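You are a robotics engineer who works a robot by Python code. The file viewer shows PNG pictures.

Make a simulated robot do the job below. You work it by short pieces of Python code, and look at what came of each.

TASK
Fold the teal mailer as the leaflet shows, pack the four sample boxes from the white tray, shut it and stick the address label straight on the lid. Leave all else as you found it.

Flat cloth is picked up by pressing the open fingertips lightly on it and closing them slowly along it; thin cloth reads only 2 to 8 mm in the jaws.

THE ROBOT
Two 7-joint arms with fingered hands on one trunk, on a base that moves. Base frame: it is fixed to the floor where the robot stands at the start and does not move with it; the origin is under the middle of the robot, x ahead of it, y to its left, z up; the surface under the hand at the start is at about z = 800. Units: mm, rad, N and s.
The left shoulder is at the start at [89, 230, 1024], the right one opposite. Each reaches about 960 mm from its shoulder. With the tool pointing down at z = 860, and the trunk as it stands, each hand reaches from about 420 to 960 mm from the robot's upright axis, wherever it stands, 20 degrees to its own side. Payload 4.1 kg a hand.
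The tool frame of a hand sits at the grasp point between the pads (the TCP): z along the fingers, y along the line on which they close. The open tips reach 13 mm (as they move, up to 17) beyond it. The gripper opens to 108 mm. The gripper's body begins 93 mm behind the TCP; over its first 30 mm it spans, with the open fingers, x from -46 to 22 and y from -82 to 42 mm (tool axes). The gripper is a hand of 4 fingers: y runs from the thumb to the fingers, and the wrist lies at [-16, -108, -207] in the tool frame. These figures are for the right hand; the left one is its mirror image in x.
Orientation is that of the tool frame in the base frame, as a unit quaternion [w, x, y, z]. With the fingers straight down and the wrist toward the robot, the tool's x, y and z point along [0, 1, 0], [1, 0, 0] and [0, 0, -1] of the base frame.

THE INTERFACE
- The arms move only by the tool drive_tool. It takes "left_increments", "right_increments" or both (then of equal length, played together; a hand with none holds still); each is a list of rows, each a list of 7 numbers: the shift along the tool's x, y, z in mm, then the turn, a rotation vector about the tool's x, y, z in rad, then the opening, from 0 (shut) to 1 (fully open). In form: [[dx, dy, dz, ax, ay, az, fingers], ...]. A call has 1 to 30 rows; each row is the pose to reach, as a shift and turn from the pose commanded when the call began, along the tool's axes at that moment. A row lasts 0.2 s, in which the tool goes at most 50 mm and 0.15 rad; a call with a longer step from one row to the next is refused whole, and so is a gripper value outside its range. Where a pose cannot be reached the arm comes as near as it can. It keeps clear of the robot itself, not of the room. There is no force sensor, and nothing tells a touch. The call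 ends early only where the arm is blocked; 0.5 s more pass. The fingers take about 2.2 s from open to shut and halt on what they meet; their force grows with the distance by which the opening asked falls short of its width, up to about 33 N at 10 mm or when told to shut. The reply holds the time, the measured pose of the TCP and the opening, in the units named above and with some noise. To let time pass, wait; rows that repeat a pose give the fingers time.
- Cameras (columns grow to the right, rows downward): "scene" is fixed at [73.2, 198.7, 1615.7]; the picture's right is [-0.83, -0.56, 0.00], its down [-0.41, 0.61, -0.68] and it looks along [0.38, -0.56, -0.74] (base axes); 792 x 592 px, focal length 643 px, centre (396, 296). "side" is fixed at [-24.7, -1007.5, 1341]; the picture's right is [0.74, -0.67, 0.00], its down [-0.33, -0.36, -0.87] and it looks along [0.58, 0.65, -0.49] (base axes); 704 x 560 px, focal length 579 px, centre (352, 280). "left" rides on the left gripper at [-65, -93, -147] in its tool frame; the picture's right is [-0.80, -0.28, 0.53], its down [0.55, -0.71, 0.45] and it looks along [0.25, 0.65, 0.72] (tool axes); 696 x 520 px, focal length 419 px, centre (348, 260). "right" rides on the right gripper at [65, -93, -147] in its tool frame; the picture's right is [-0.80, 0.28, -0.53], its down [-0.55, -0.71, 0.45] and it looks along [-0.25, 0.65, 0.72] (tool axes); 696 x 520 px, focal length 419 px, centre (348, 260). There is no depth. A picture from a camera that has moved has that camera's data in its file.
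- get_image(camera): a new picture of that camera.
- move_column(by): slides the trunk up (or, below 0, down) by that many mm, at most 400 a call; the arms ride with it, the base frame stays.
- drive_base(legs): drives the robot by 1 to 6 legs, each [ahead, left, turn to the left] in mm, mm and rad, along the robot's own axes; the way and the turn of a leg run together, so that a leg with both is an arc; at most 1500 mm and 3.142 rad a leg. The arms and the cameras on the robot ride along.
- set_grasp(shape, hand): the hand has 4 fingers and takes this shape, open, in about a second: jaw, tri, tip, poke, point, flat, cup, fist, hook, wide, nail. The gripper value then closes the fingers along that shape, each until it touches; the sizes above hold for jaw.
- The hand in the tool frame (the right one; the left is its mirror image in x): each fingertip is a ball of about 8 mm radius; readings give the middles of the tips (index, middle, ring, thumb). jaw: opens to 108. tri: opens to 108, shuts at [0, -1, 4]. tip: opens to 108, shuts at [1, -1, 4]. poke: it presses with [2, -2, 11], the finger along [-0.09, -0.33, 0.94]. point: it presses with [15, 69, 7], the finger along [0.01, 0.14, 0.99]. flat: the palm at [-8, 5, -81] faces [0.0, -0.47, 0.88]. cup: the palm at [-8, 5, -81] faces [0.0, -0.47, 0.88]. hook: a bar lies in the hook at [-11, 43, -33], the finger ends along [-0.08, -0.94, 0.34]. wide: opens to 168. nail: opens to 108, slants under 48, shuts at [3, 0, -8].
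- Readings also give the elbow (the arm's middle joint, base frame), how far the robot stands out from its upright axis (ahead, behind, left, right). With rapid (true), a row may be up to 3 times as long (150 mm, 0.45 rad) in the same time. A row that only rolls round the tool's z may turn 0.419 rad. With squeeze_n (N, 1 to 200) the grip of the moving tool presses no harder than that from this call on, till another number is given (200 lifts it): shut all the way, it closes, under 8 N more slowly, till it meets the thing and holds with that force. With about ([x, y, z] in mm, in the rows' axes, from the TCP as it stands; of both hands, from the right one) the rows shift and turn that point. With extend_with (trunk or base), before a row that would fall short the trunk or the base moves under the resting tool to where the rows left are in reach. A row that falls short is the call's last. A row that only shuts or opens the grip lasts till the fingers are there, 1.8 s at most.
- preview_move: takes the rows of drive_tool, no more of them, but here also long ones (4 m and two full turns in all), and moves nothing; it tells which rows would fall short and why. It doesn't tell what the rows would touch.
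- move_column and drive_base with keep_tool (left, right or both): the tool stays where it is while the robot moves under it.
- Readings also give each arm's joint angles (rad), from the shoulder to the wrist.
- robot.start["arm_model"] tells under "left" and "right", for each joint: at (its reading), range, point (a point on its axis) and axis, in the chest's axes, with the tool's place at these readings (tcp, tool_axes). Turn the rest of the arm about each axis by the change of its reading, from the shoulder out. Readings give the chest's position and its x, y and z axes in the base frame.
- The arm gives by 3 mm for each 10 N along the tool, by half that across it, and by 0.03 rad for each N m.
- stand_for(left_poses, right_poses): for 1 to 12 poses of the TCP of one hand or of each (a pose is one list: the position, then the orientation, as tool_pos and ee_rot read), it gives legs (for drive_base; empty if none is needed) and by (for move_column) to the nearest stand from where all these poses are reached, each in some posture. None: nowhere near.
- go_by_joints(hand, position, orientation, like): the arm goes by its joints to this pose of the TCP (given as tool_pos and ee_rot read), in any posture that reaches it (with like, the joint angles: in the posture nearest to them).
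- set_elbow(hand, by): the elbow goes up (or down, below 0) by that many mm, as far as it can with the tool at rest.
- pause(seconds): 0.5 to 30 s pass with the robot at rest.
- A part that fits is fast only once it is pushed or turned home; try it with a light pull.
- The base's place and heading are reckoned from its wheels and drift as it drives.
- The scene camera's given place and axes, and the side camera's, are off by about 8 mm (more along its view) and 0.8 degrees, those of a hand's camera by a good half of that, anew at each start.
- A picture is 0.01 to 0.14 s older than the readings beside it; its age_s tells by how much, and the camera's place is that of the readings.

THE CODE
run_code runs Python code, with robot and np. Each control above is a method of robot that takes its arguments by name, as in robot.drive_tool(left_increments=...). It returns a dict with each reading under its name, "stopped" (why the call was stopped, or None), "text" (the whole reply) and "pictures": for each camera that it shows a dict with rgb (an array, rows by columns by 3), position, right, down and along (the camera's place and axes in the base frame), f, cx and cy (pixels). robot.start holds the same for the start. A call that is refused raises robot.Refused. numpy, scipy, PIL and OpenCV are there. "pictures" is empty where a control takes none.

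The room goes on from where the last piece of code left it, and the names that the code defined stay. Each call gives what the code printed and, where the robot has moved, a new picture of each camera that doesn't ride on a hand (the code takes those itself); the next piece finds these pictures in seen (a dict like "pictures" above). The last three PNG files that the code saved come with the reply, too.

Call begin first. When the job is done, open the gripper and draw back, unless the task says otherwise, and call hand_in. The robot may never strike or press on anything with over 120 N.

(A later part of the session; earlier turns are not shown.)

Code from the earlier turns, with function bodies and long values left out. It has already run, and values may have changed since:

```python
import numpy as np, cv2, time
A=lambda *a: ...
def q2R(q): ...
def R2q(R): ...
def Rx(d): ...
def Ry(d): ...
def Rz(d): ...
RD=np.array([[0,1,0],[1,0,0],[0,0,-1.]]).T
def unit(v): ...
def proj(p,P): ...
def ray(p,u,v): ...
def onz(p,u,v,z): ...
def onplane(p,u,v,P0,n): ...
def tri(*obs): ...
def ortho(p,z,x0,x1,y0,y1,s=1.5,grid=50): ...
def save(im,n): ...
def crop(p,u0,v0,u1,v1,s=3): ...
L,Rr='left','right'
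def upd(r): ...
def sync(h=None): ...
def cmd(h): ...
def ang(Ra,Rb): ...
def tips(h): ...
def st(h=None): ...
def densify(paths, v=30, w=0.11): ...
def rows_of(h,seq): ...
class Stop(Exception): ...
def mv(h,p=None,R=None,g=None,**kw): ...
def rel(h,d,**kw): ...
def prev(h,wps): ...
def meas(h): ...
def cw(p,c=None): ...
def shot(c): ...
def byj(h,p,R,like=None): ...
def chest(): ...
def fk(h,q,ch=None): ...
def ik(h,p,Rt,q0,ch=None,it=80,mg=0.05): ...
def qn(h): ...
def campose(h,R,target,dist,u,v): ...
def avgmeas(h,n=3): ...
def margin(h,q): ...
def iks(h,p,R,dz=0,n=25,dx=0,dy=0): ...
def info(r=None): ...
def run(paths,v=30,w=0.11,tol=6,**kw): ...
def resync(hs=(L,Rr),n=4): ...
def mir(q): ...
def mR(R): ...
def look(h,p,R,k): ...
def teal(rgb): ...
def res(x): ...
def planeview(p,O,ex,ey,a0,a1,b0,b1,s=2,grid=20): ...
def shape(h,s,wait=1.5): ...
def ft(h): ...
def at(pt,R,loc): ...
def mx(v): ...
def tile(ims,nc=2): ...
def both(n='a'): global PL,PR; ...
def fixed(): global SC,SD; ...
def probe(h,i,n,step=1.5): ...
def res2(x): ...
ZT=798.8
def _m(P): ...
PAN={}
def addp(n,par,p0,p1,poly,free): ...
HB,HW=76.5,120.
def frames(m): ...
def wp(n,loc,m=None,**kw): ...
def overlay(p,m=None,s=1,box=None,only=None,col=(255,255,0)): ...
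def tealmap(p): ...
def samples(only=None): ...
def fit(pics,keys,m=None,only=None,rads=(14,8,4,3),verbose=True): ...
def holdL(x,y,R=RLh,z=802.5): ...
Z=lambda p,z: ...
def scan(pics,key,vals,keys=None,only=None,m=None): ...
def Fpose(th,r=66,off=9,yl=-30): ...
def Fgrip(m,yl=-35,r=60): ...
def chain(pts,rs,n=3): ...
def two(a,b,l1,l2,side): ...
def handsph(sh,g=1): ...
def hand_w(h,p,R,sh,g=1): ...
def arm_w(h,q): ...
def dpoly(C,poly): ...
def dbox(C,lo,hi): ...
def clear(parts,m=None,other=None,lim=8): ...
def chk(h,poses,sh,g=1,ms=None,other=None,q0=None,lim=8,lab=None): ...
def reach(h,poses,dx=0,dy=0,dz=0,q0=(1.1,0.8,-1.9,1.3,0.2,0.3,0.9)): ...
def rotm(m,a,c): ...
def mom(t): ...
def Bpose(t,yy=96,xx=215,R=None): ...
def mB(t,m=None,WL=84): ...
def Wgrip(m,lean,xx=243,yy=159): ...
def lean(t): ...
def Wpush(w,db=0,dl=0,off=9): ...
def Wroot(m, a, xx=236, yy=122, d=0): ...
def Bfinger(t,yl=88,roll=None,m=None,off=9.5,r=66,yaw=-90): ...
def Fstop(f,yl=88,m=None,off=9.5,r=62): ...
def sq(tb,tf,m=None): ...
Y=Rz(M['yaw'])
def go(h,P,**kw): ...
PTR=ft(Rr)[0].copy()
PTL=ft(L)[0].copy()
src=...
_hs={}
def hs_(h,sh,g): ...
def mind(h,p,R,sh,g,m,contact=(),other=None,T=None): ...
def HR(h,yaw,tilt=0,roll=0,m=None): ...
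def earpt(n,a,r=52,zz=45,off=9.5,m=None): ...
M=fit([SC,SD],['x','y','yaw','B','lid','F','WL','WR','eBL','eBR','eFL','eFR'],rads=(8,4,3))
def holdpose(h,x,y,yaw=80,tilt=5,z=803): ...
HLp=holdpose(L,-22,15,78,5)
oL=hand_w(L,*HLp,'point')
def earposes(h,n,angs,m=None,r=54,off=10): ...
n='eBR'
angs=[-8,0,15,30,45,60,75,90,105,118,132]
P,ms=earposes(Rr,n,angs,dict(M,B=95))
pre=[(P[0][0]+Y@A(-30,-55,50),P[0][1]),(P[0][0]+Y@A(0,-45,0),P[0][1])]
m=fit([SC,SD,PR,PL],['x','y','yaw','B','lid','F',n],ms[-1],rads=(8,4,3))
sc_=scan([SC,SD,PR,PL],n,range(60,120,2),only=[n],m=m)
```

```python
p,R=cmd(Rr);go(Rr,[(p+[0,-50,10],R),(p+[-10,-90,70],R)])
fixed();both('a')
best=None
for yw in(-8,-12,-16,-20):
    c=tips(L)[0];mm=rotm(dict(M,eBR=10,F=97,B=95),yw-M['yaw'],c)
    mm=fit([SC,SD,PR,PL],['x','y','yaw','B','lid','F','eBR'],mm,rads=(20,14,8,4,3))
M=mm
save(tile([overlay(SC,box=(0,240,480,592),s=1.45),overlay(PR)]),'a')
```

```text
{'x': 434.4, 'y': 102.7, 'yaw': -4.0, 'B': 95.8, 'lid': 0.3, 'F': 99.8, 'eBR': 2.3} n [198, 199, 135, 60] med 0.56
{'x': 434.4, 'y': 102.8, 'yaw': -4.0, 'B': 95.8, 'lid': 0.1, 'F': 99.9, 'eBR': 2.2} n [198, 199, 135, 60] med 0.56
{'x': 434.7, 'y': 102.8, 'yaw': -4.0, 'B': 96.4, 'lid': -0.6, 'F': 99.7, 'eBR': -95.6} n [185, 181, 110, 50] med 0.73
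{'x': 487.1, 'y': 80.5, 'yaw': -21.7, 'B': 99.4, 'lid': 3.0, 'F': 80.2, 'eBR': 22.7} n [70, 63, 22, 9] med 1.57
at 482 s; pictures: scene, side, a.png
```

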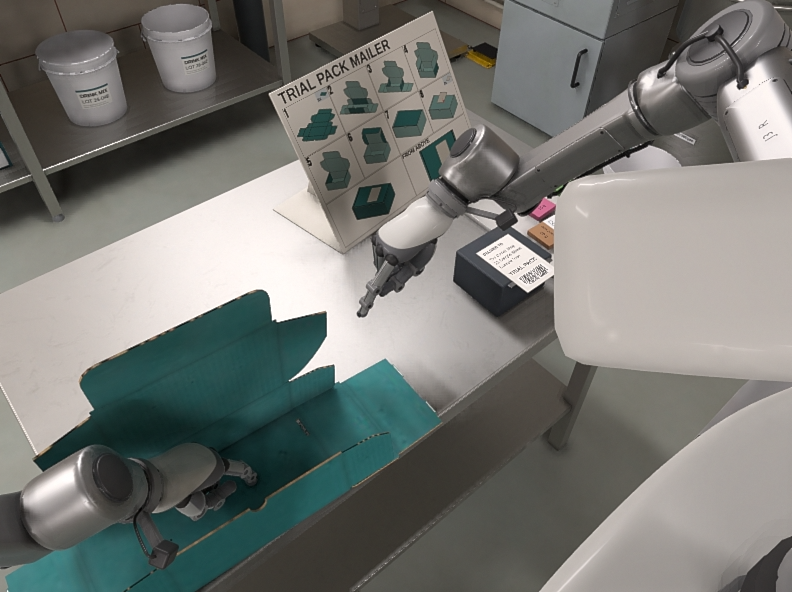

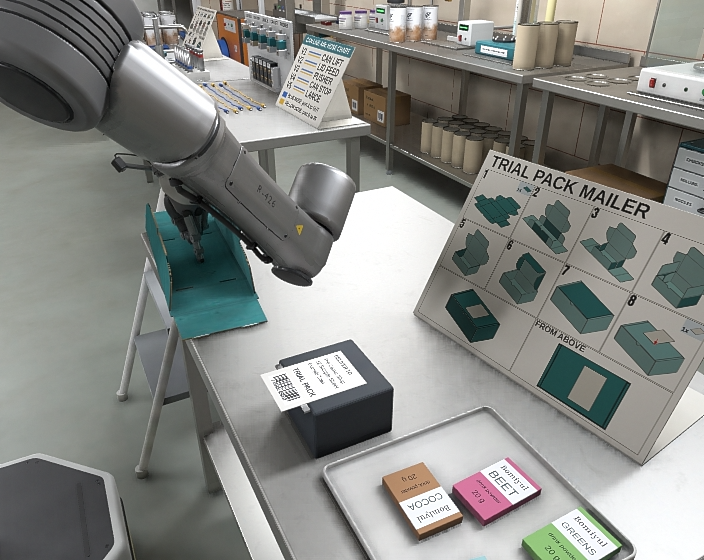

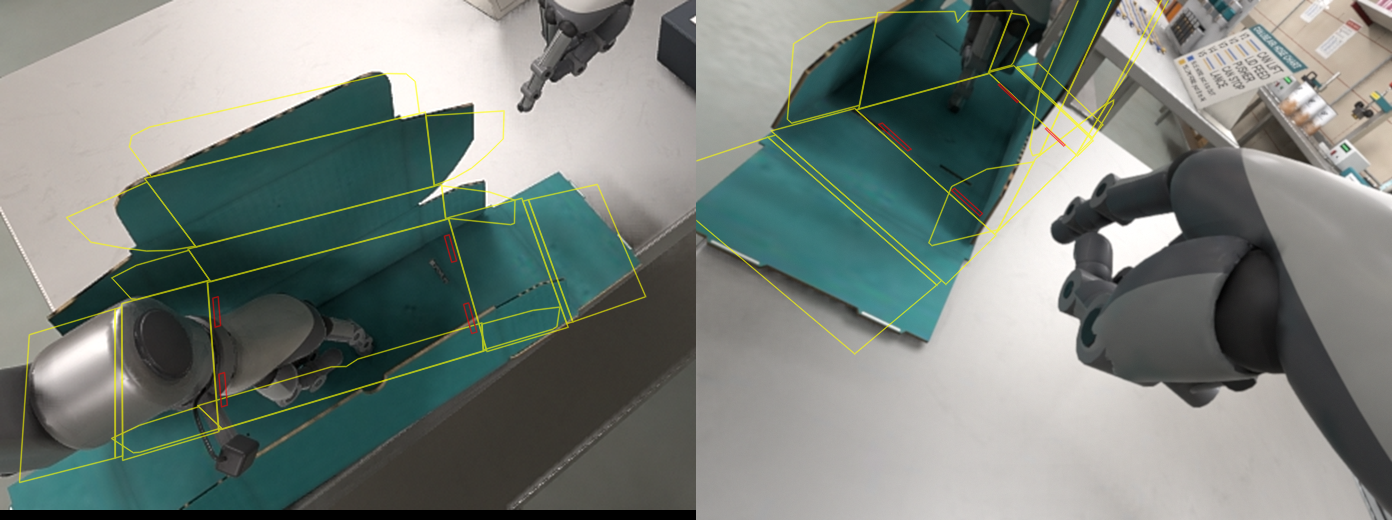

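```python
M.update(x=434.4,y=102.7,yaw=-4.0,B=95.8,lid=0.2,F=99.8,eBR=2.2)
M=fit([SC,SD,PR,PL],['x','y','yaw','B','lid','F','eBR','SR'],M,rads=(4,3))
rel(L,(0,0,15),tol=12);p,R=cmd(L);go(L,[(p+[0,20,80],R),(p+[0,200,130],R)])
go(Rr,[(A(430,-130,980),Rz(20)@RD)]);shape(Rr,'tri',0);mv(Rr,g=0.35);upd(robot.pause(seconds=1))
fixed();M=fit([SC,SD],['x','y','yaw','B','lid','F'],M,rads=(4,3))
def Fgrip(m,yl=-32,r=58,pitch=None): return wp('F',(-HB-r,yl,0),m),Rz(m['yaw'])@Ry(m['F']-90 if pitch is None else pitch)@RD
p,R=Fgrip(M,pitch=4);m2=dict(M,x=485,y=48,yaw=0);p2,R2_=Fgrip(m2,pitch=4)
P=[(p+[0,0,60],R),(p,R),(p2,R2_)];chk(Rr,P,'tri',0.35,ms=[M,M,m2],lim=15)
go(Rr,P[:1]);go(Rr,P[1:2],v=12);mv(Rr,g=0,squeeze_n=25);upd(robot.pause(seconds=0.5))
go(Rr,[(p+[0,0,3],R),(p2+[0,0,3],R2_),(p2,R2_)],v=5)
fixed();both('a');M=fit([SC,SD,PR],['x','y','yaw','B','lid','F'],m2,rads=(20,14,8,4,3))
```

```text
{'x': 433.7, 'y': 100.7, 'yaw': -4.0, 'B': 95.3, 'lid': 0.5, 'F': 100.3, 'eBR': 1.9, 'SR': 1.3} n [211, 199, 144, 60] med 0.56
{'x': 435.0, 'y': 100.7, 'yaw': -4.0, 'B': 95.7, 'lid': 0.4, 'F': 99.0} n [243, 261] med 0.51
0 ik0 mg0.20 
1 ik0 mg0.31 r/F:5
2 ik0 mg0.35 r/F:5
{'x': 484.0, 'y': 49.5, 'yaw': 0.1, 'B': 91.8, 'lid': 1.0, 'F': 98.4} n [223, 278, 54] med 0.50
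at 503 s; pictures: scene, side, a.png
```

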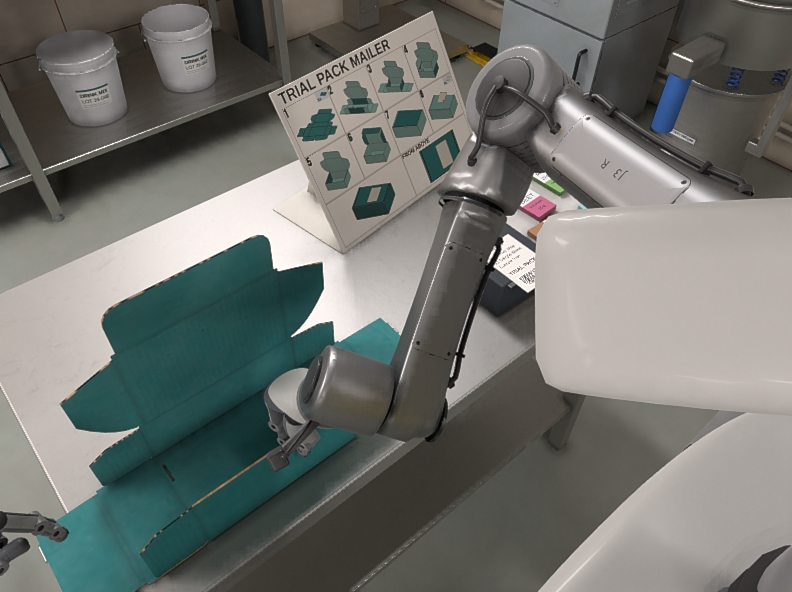

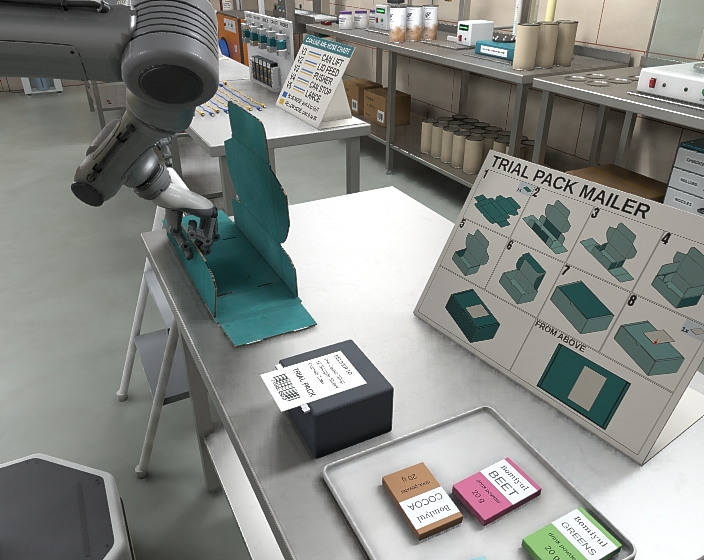

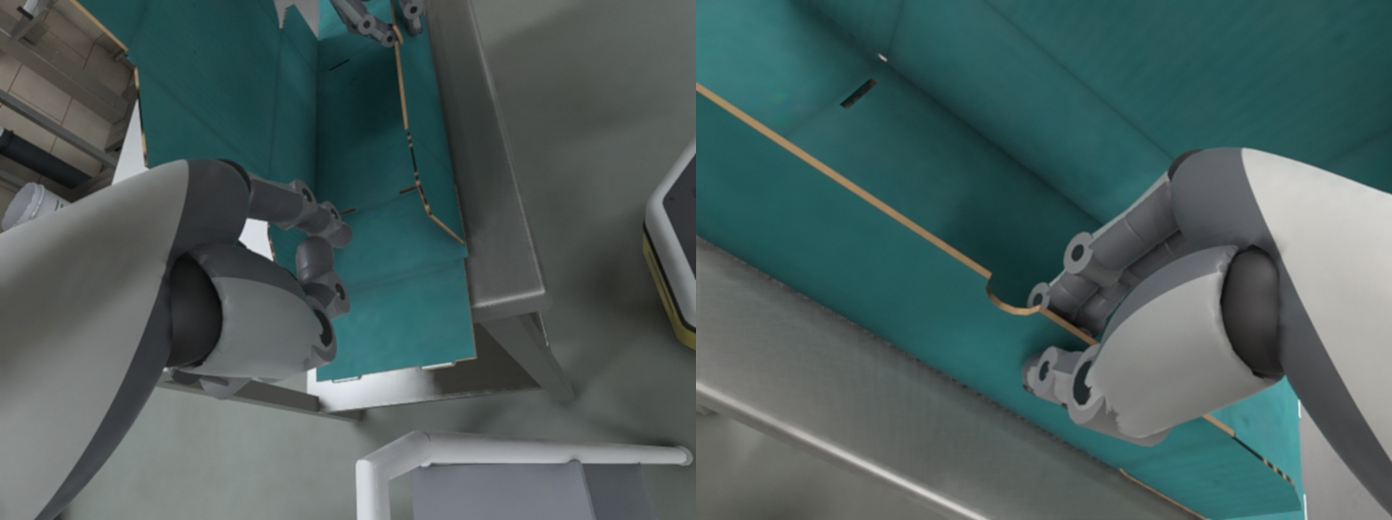

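```python
shape(L,'jaw',2);print(ft(L))
def jawhold(h,x,y,z=808,yaw=90,m=None):
    R=HR(h,yaw,0,0,m);return Z(wp('base',(x,y,0),m),z),R
HLp=jawhold(L,-12,105);oR=hand_w(Rr,*meas(Rr),'tri',0)
chk(L,[(HLp[0]+[0,40,110],HLp[1]),(HLp[0]+[0,0,90],HLp[1]),(HLp[0]+[0,0,6],HLp[1])],'jaw',other=oR,lim=20)
go(L,[(HLp[0]+[0,40,110],HLp[1]),(HLp[0]+[0,0,90],HLp[1]),(HLp[0]+[0,0,15],HLp[1])]);mv(L,HLp[0],v=5,tol=12);st(L);print(tips(L))
go(Rr,[Fgrip(dict(M,F=f),pitch=f-94) for f in(92,85,78,72)],v=4,w=0.05)
go(Rr,[Fgrip(dict(M,F=f),pitch=f-94) for f in(78,)],v=4,w=0.05)
mv(Rr,g=0.5,squeeze_n=200)
rel(Rr,(5,0,70))
fixed();both('a');M=fit([SC,SD,PR],['x','y','yaw','B','lid','F'],dict(M,F=88),rads=(14,8,4,3))
```

```text
[[ -9.1  62.2   3.7]
 [ 10.   62.4   3.9]
 [ 26.9  62.   -0.5]
 [  7.2 -60.8   1.8]]
0 ik0 mg0.59 
1 ik0 mg0.57 
2 ik0 mg0.61 i/base:1 m/base:1 t/SL:2 i/table:4 m/table:4 t/table:4 r/base:5 r/table:8 palm/WL:18
left pos [474.5 155.2 813.9] err [2.7 0.7 5.9] aerr 0.022 gap 104.0 q [1.26, 0.83, -1.92, 1.48, -0.59, 0.43, 1.63] t 509.6
[[465.8  92.9 811.5]
 [485.   92.9 812.4]
 [501.8  93.4 815.9]
 [481.4 216.  810.8]]
{'x': 482.7, 'y': 49.5, 'yaw': -0.3, 'B': 91.9, 'lid': 0.7, 'F': 84.4} n [220, 298, 53] med 0.50
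at 518 s; pictures: scene, side, a.png
```

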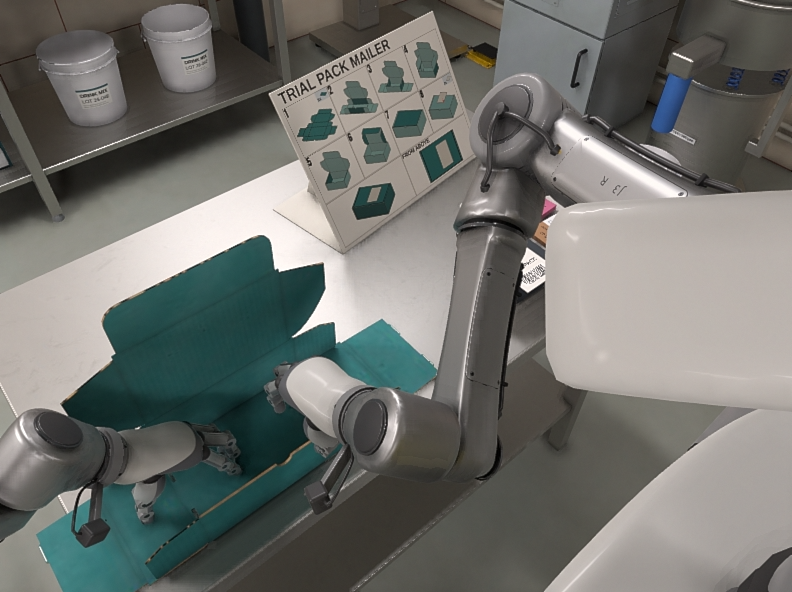

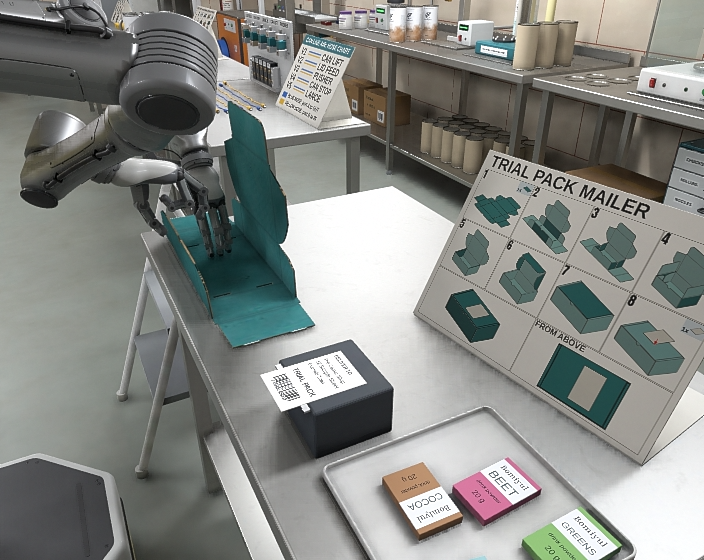

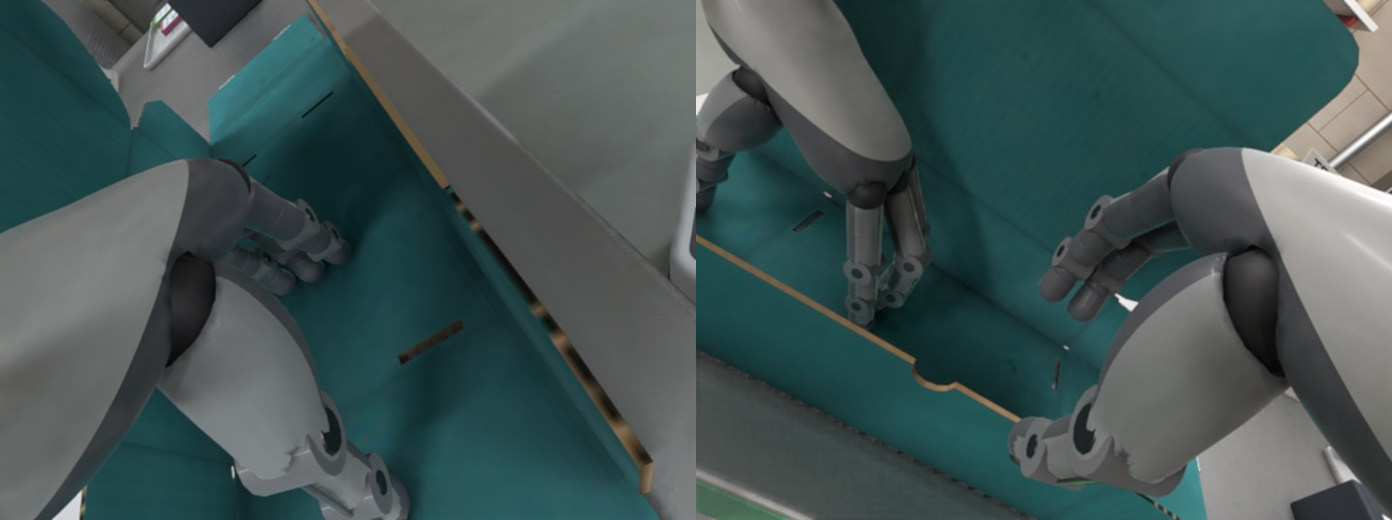

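```python
go(Rr,[(A(420,-90,960),Rz(25)@RD)]);shape(Rr,'point');PTR=ft(Rr)[0].copy()
oL=hand_w(L,*meas(L),'jaw',1)
R=HR(Rr,25,-10);bs=[104,92,86,81];ms=[dict(M,B=min(b,M['B'])) for b in bs]
P=[(at(wp('B',(HB+62,-70,9),dict(M,B=b)),R,PTR),R) for b in bs]
pre=[(P[0][0]+[-10,0,50],R)]
chk(Rr,pre+P,'point',ms=[M]+ms,other=oL,lim=15)
go(Rr,pre+P[:1]);go(Rr,P[1:],v=4);go(Rr,P[:1]+pre,v=12)
fixed();both('a');M=fit([SC,SD,PR],['x','y','yaw','B','lid','F'],dict(M,B=85),rads=(14,8,4,3))
def earposes(h,n,angs,m=None,r=56,off=10,zz=27):
    m=m or M;P=[];ms=[]
    for a in angs:
        if n[1]=='B': yaw=np.interp(a,[0,40,80,140],[88,80,64,58]);tilt=-10;roll=np.interp(a,[0,60,120],[0,0,-10])
        else: yaw=np.interp(a,[0,60,140],[45,60,85]);tilt=-10;roll=0
        R=HR(h,yaw,tilt,roll,m);mm=dict(m);mm[n]=a
        P.append((at(earpt(n,a,r=r,off=off,m=mm,zz=np.interp(a,[40,100],[zz,zz+12])),R,PTL if h==L else PTR),R));ms.append(mm)
    return P,ms
n='eBR';angs=[-8,0,15,30,45,60,75,90,105,118,132]
P,ms=earposes(Rr,n,angs,dict(M,B=88));ms[0]=M
pre=[(A(440,-230,950),HR(Rr,70,-5)),(P[0][0]+A(-30,-55,50),P[0][1]),(P[0][0]+A(0,-45,0),P[0][1])]
chk(Rr,pre+P,'point',ms=[M,M,M]+ms,other=oL,lim=9);print(prev(Rr,pre+P)[:200])
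```

```text
0 ik0 mg0.38 
1 ik0 mg0.52 i/B:12 i/lid:13
2 ik0 mg0.52 i/B:-0 i/lid:-0
3 ik0 mg0.53 i/B:-0 i/lid:1
4 ik0 mg0.53 i/B:-0 i/lid:2
{'x': 482.9, 'y': 48.9, 'yaw': -0.2, 'B': 79.8, 'lid': 1.3, 'F': 84.9} n [234, 271, 48] med 0.51
0 ik0 mg0.45 
1 ik0 mg0.60 
2 ik0 mg0.59 
3 ik0 mg0.60 i/eBR:0
4 ik0 mg0.61 i/eBR:-0
5 ik0 mg0.63 i/eBR:1
6 ik0 mg0.65 i/eBR:1
7 ik0 mg0.67 i/eBR:1
8 ik0 mg0.70 i/eBR:1
9 ik0 mg0.76 i/eBR:1
10 ik0 mg0.73 i/eBR:1
11 ik0 mg0.67 i/eBR:1
12 ik0 mg0.63 i/eBR:1
13 ik0 mg0.63 i/eBR:1
every row is in reach
right fingertips at the last pose, as now bent (base frame): [[485.0, -172.0, 841.0], [432.0, -241.0, 891.0], [439.0, -254.0, 900.0], [455.0, -197.0, 863.0]]
at 534 s; pictures: scene, side, a.png
```

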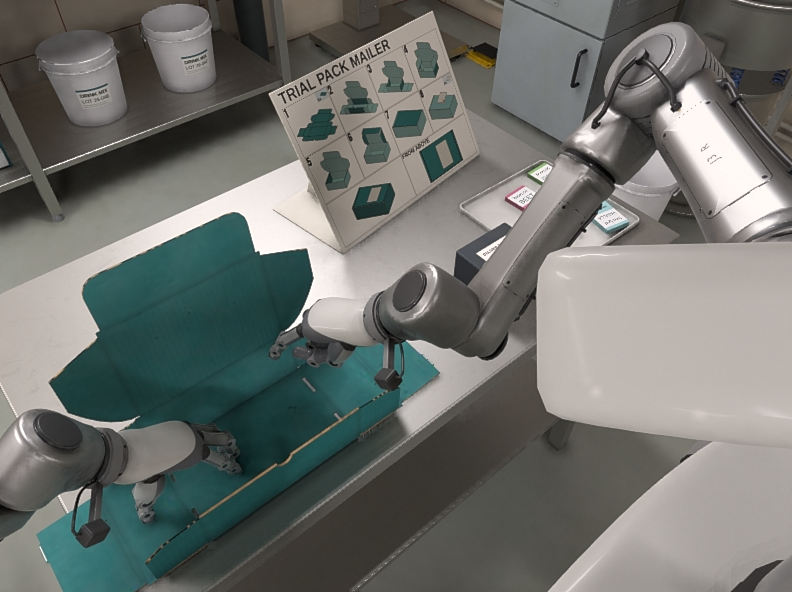

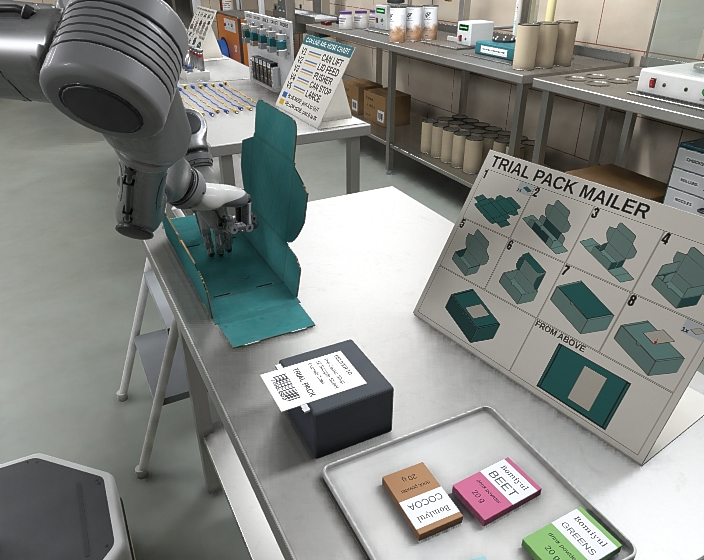

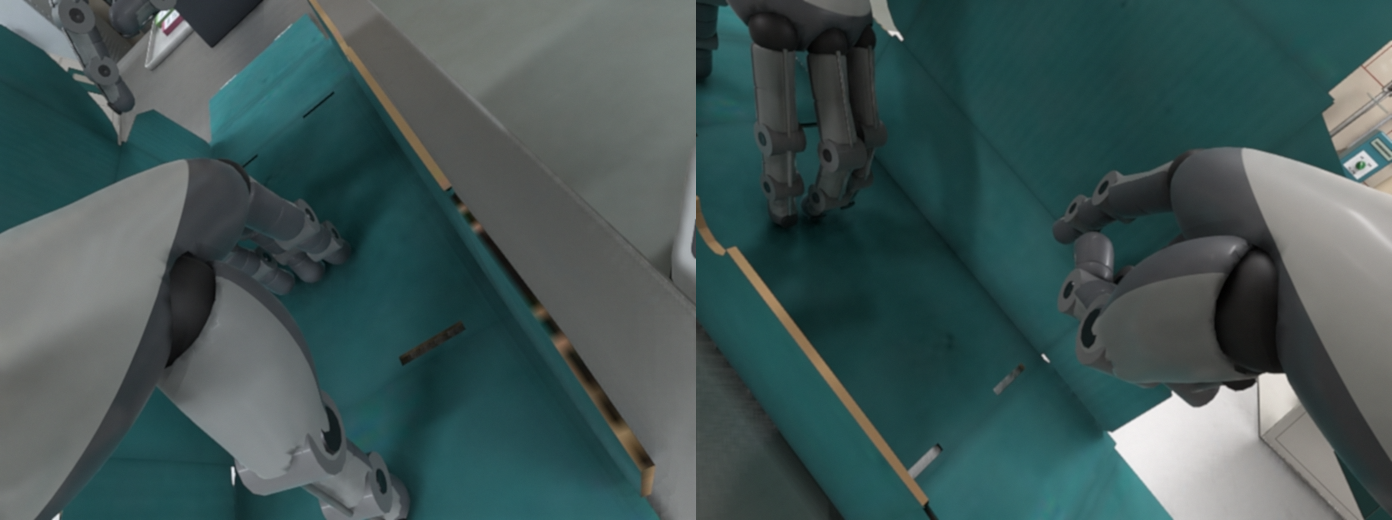

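```python
P,ms=earposes(Rr,n,angs,dict(M,B=85));P[0]=earposes(Rr,n,[-8],M)[0][0]
pre=[(A(440,-230,950),HR(Rr,70,-5)),(P[0][0]+A(-30,-55,50),P[0][1]),(P[0][0]+A(0,-45,0),P[0][1])]
go(Rr,pre+P[:1],v=20);go(Rr,P[1:5],v=5,w=0.06);st()
fixed();both('a');m=fit([SC,SD,PR,PL],['x','y','yaw','B','lid','F',n],ms[4],rads=(14,8,4,3))
```

```text
left pos [474.4 153.9 814.6] err [ 2.5 -0.6  6.6] aerr 0.022 gap 101.3 q [1.28, 0.84, -1.93, 1.5, -0.59, 0.43, 1.65] t 546.3
right pos [ 529.6 -182.8  820.1] err [0.5 0.7 1.2] aerr 0.005 gap 0.1 q [1.15, 1.06, -1.91, 1.39, -0.06, 0.57, 1.11] t 546.3
{'x': 483.5, 'y': 48.5, 'yaw': 0.0, 'B': 92.5, 'lid': -0.3, 'F': 87.2, 'eBR': 40.1} n [247, 203, 107, 91] med 0.97
at 547 s; pictures: scene, side, a.png
```

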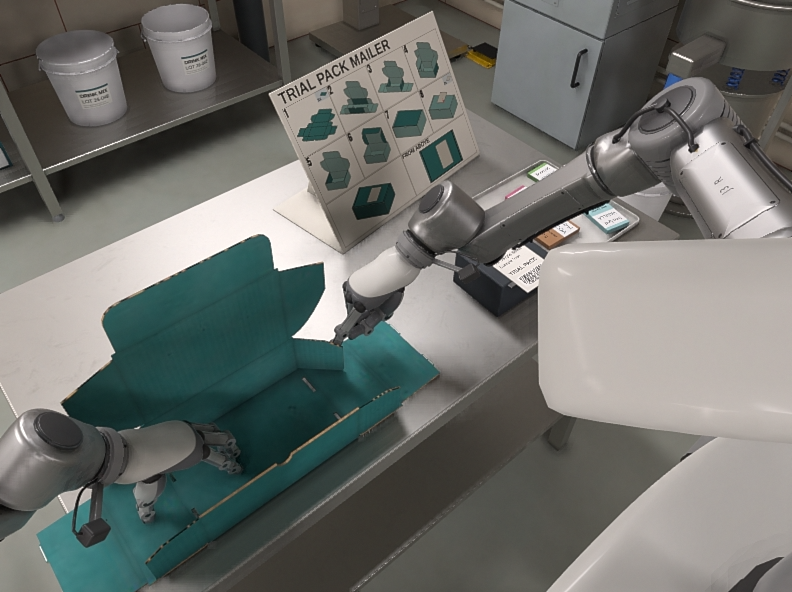

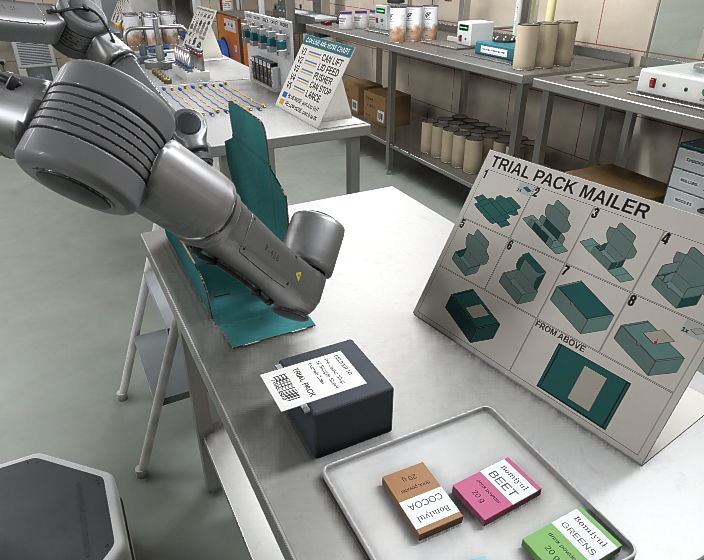

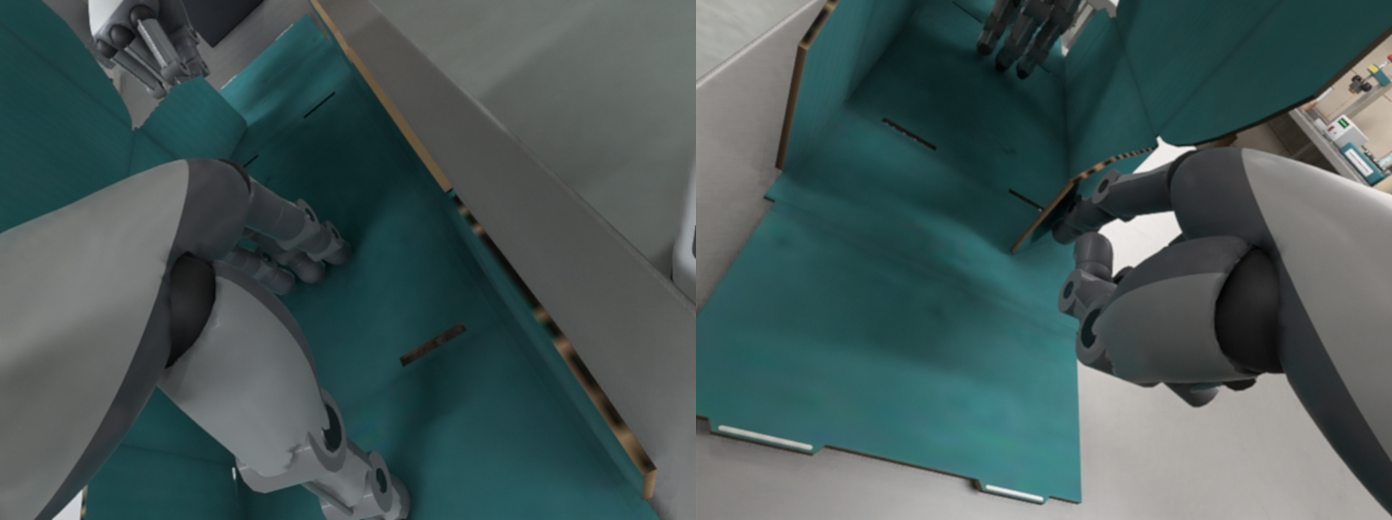

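```python
go(Rr,earposes(Rr,n,[60,75,90],dict(M,B=88))[0],v=5,w=0.06)
fixed();both('a');m=fit([SC,SD,PR,PL],['x','y','yaw','B','lid','F'],dict(m,eBR=88),rads=(8,4,3))
assert abs(m['x']-M['x'])<5 and abs(m['y']-M['y'])<5 and abs(m['yaw']-M['yaw'])<2
go(Rr,earposes(Rr,n,[105,120,135],dict(M,B=89))[0],v=5,w=0.06)
fixed();both('a');m=fit([SC,SD,PR,PL],['x','y','yaw','B','lid','F'],dict(m,eBR=134),rads=(8,4,3))
run({Rr:earposes(Rr,n,[120,105,90,75,65],dict(M,B=89),off=11)[0]},v=10)
fixed();both('b');m=fit([SC,SD,PR,PL],['x','y','yaw','B','lid','F'],dict(m,eBR=90),rads=(8,4,3))
def cands(p,n,angs,m,box=None,s=2):
    im=None;cols=[(255,0,0),(255,255,0),(0,255,0),(0,255,255),(255,0,255)]
    box=box or (0,0,p['rgb'].shape[1],p['rgb'].shape[0]);im=crop(p,*box,s).copy()
    for a,c in zip(angs,cols):
        for q in (proj(p,wp(n,PAN[n]['poly'],dict(m,**{n:a})))-box[:2])*s: cv2.circle(im,(int(q[0]),int(q[1])),2,c,-1)
    return im
save(tile([cands(PL,n,[70,80,90,100,110],m,(60,0,410,260)),cands(PR,n,[70,80,90,100,110],m,(150,60,500,320))]),'b')
```

```text
{'x': 483.3, 'y': 49.3, 'yaw': -0.3, 'B': 90.7, 'lid': -0.2, 'F': 85.8} n [248, 173, 59, 73] med 0.65
{'x': 482.9, 'y': 48.3, 'yaw': -0.2, 'B': 87.6, 'lid': 0.9, 'F': 86.6} n [242, 194, 40, 62] med 0.80
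{'x': 483.6, 'y': 48.9, 'yaw': -0.1, 'B': 86.5, 'lid': 0.1, 'F': 86.9} n [250, 188, 56, 79] med 0.93
at 562 s; pictures: scene, side, a.png, b.png
```

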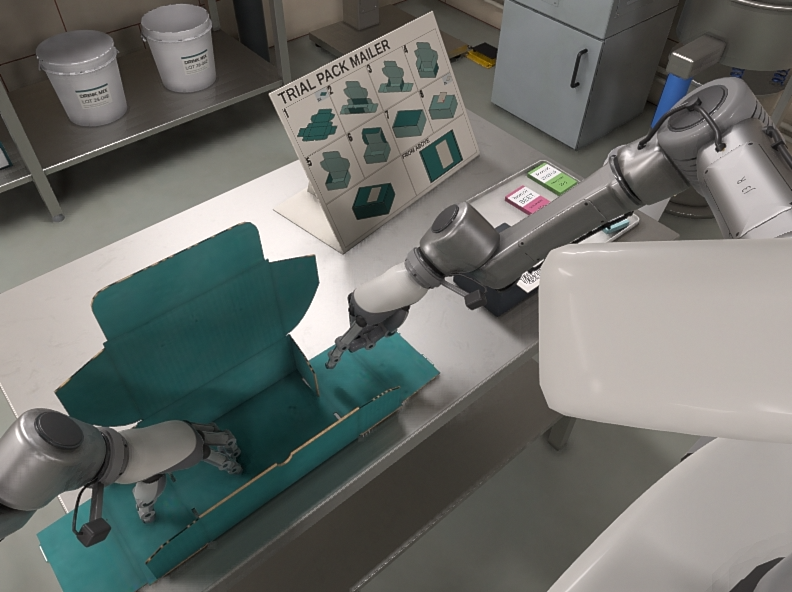

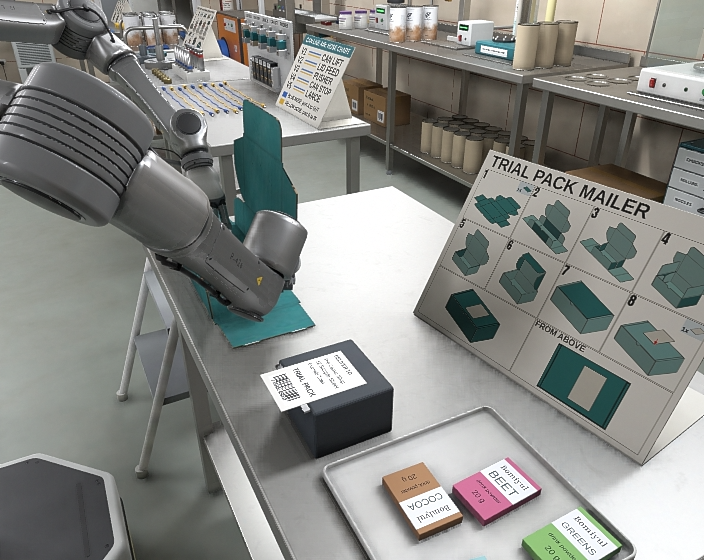

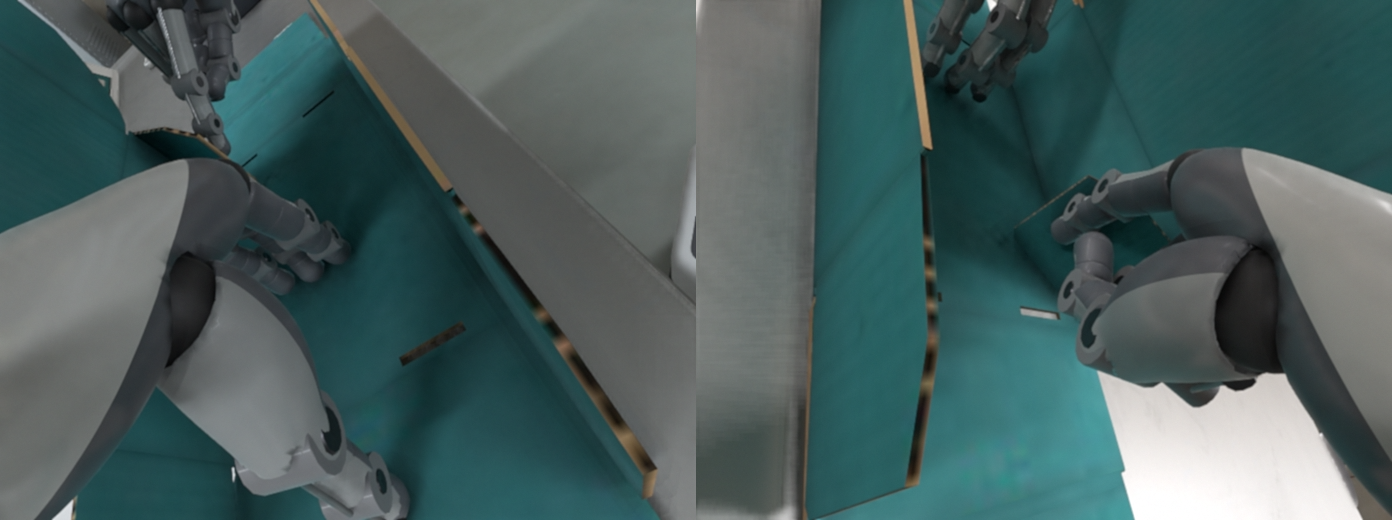

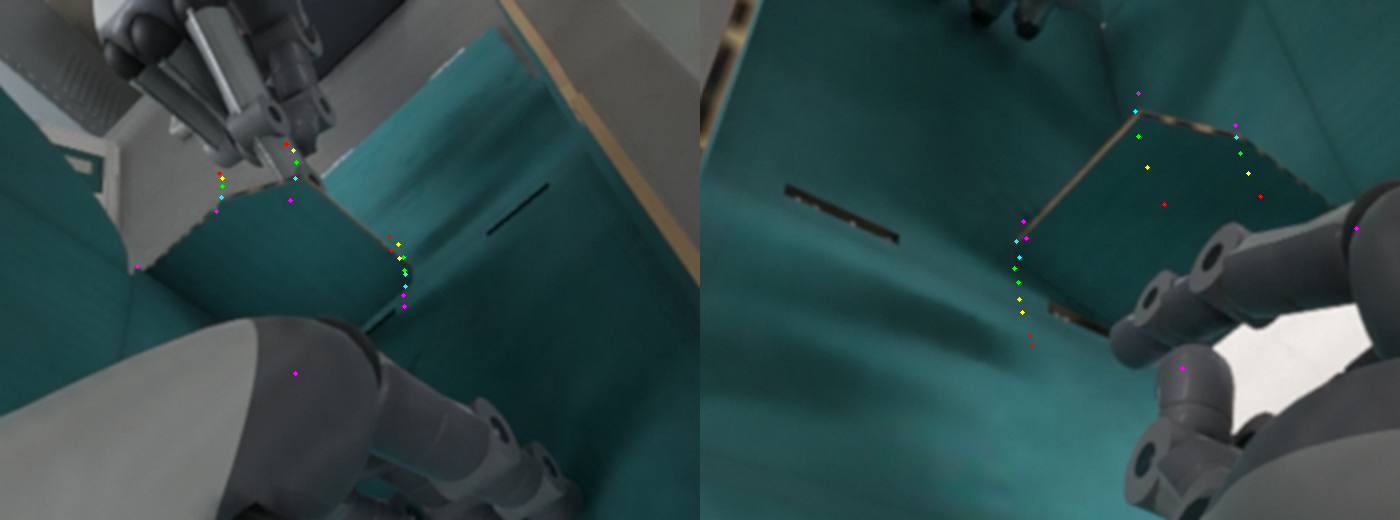

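```python
M.update(x=483.4,y=48.9,yaw=-0.2,B=86.5,lid=0.3,F=85.5,eBR=100)
n='eFR';angs=[-9,0,15,30,45,60,75,90,105,116,126]
P,ms=earposes(Rr,n,angs,dict(M,F=88));P[0]=earposes(Rr,n,[-9],M)[0][0];ms[0]=M
p,R=cmd(Rr)
pre=[(p+A(-10,-30,60),R),(P[0][0]+A(10,-40,80),P[0][1]),(P[0][0]+A(-3,-40,10),P[0][1])]
chk(Rr,pre+P,'point',ms=[M,M,M]+ms,other=oL,lim=9)
go(Rr,pre+P[:1],v=20);go(Rr,P[1:5],v=5,w=0.06)
fixed();both('a');m=fit([SC,SD,PR,PL],['x','y','yaw','B','lid','F'],ms[4],rads=(8,4,3))
assert abs(m['x']-M['x'])<5 and abs(m['y']-M['y'])<5 and abs(m['yaw']-M['yaw'])<2
go(Rr,P[5:],v=5,w=0.06)
run({Rr:earposes(Rr,n,[110,95,80,65],dict(M,F=88),off=11)[0]},v=10)
fixed();both('b');m=fit([SC,SD,PR,PL],['x','y','yaw','B','lid','F'],dict(m,eFR=90),rads=(8,4,3))
save(tile([cands(PL,n,[70,80,90,100,110],m,(200,0,550,260)),cands(PR,n,[70,80,90,100,110],m,(100,60,450,320))]),'b')
```

```text
0 ik0 mg0.63 
1 ik0 mg0.26 
2 ik0 mg0.40 
3 ik0 mg0.37 i/eFR:8
4 ik0 mg0.39 i/eFR:-0
5 ik0 mg0.45 i/eFR:0
6 ik0 mg0.52 i/eFR:1
7 ik0 mg0.58 i/eFR:1
8 ik0 mg0.63 i/eFR:1
9 ik0 mg0.69 i/eFR:1
10 ik0 mg0.74 i/eFR:1
11 ik0 mg0.70 i/eFR:1
12 ik0 mg0.68 i/eFR:1
13 ik0 mg0.66 i/eFR:1
{'x': 483.7, 'y': 47.2, 'yaw': 0.3, 'B': 86.1, 'lid': 0.4, 'F': 89.5} n [255, 236, 81, 97] med 0.94
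{'x': 483.6, 'y': 47.8, 'yaw': 0.1, 'B': 85.6, 'lid': 1.1, 'F': 88.1} n [251, 257, 67, 48] med 0.51
at 581 s; pictures: scene, side, a.png, b.png
```

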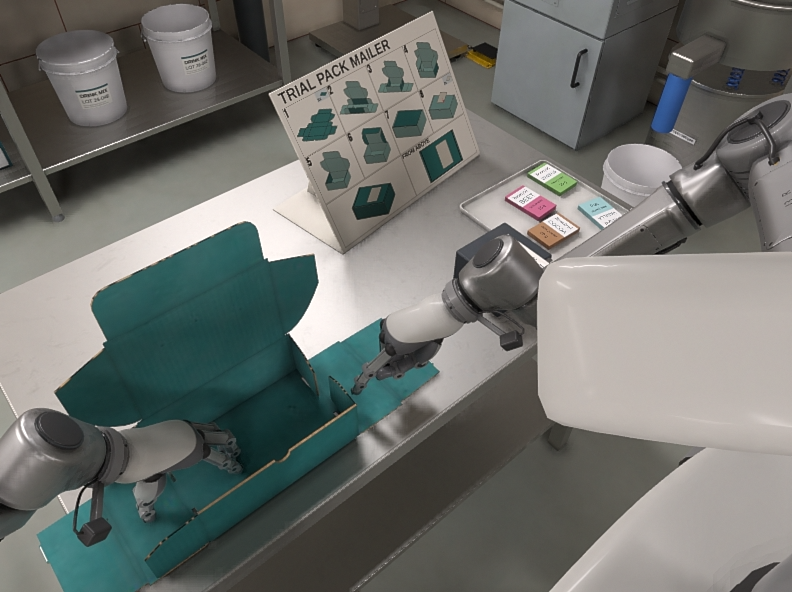

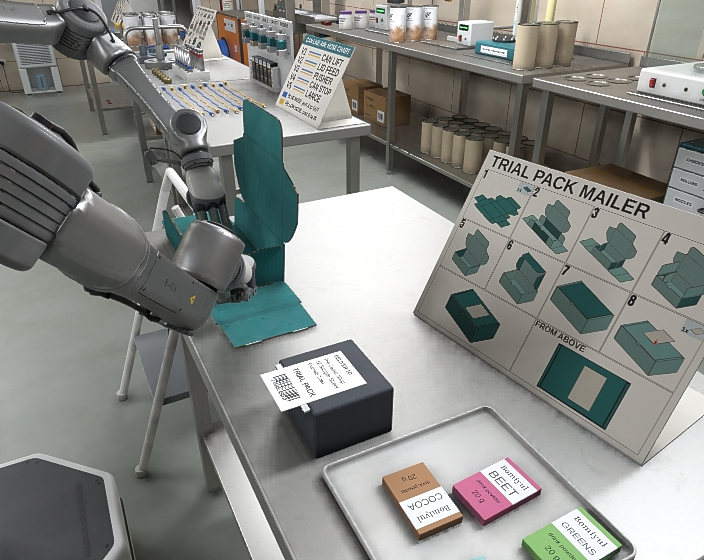

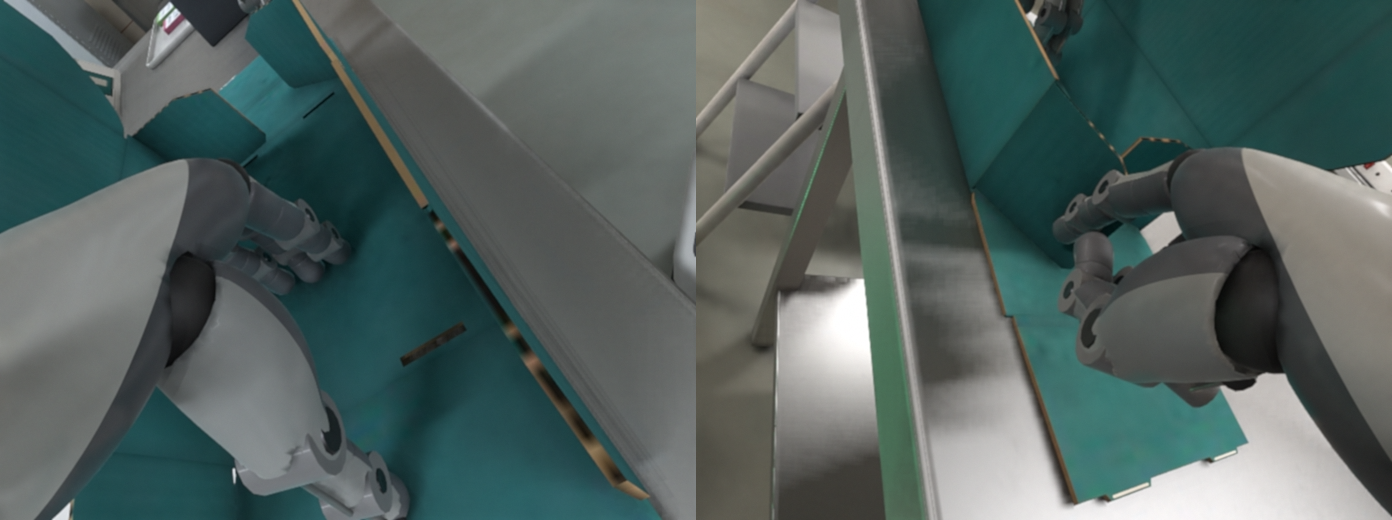

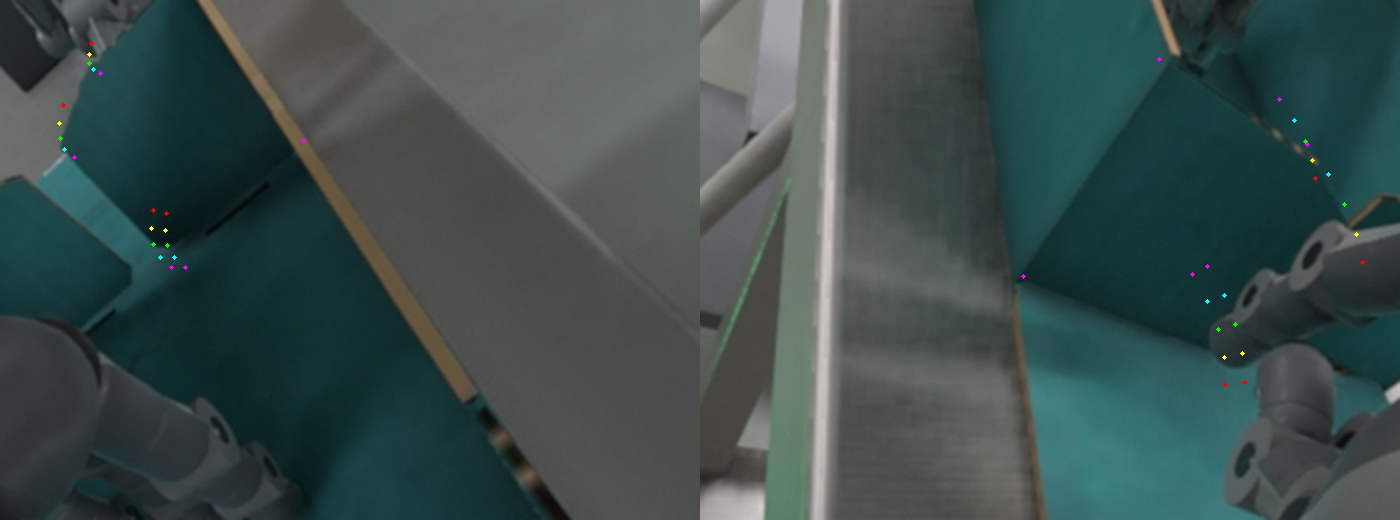

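```python
M.update(x=483.5,y=48.3,yaw=0,B=86,lid=0.5,F=87,eFR=88)
R=HR(Rr,55,18);n='eBR'
aa=[122,100,90,83];ms=[dict(M,eBR=min(a,100)) for a in aa]
P=[(at(earpt(n,a,r=44,zz=58,off=-9.5),R,PTR),R) for a in aa]
p,Rc=cmd(Rr);pre=[(p+A(0,-15,75),Rc),(P[0][0]+[0,0,45],R)]
chk(Rr,pre+P,'point',ms=[M,M]+ms,other=oL,lim=9)
go(Rr,pre+P[:1],v=20);go(Rr,P[1:],v=4);go(Rr,[P[0],pre[1]],v=12)
go(Rr,[(A(480,-190,960),HR(Rr,80))])
both('a');a1=cands(PL,n,[70,80,90,100,110],M,(60,0,410,260));a2=cands(PR,n,[70,80,90,100,110],M,(150,60,500,320));save(tile([a1,a2]),'a')
shape(Rr,'jaw',0)
rel(L,(0,0,15),tol=12);p,Rc=cmd(L);go(L,[(p+[0,10,100],Rc),(p+[-20,180,140],Rc)]);shape(L,'point');PTL=ft(L)[0].copy()
HRp=jawhold(Rr,-8,-30,z=808.5)
P=[(HRp[0]+[0,-30,130],HRp[1]),(HRp[0]+[0,0,90],HRp[1]),(HRp[0]+[0,0,15],HRp[1])]
chk(Rr,P+[(HRp[0]+[0,0,6],HRp[1])],'jaw',ms=dict(M,eBR=92),lim=12)
```

```text
0 ik0 mg0.52 
1 ik0 mg0.07 palm/WR:-7 r/WR:-1 palm/lid:-1 r/lid:3
2 ik0 mg0.12 palm/WR:-10 r/WR:-4 palm/lid:-3 r/lid:1
3 ik0 mg0.13 palm/WR:-1 i/eBR:1 r/WR:5
4 ik0 mg0.12 i/eBR:0 palm/WR:2 r/WR:8
5 ik0 mg0.11 i/eBR:0 palm/WR:3 r/WR:9
0 ik0 mg0.52 
1 ik0 mg0.52 
2 ik0 mg0.54 i/base:11 m/base:11 t/base:11
3 ik0 mg0.54 i/base:2 m/base:2 t/base:2 i/table:4 m/table:4 t/table:5 r/base:6 r/table:8
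at 603 s; pictures: scene, side, a.png
```

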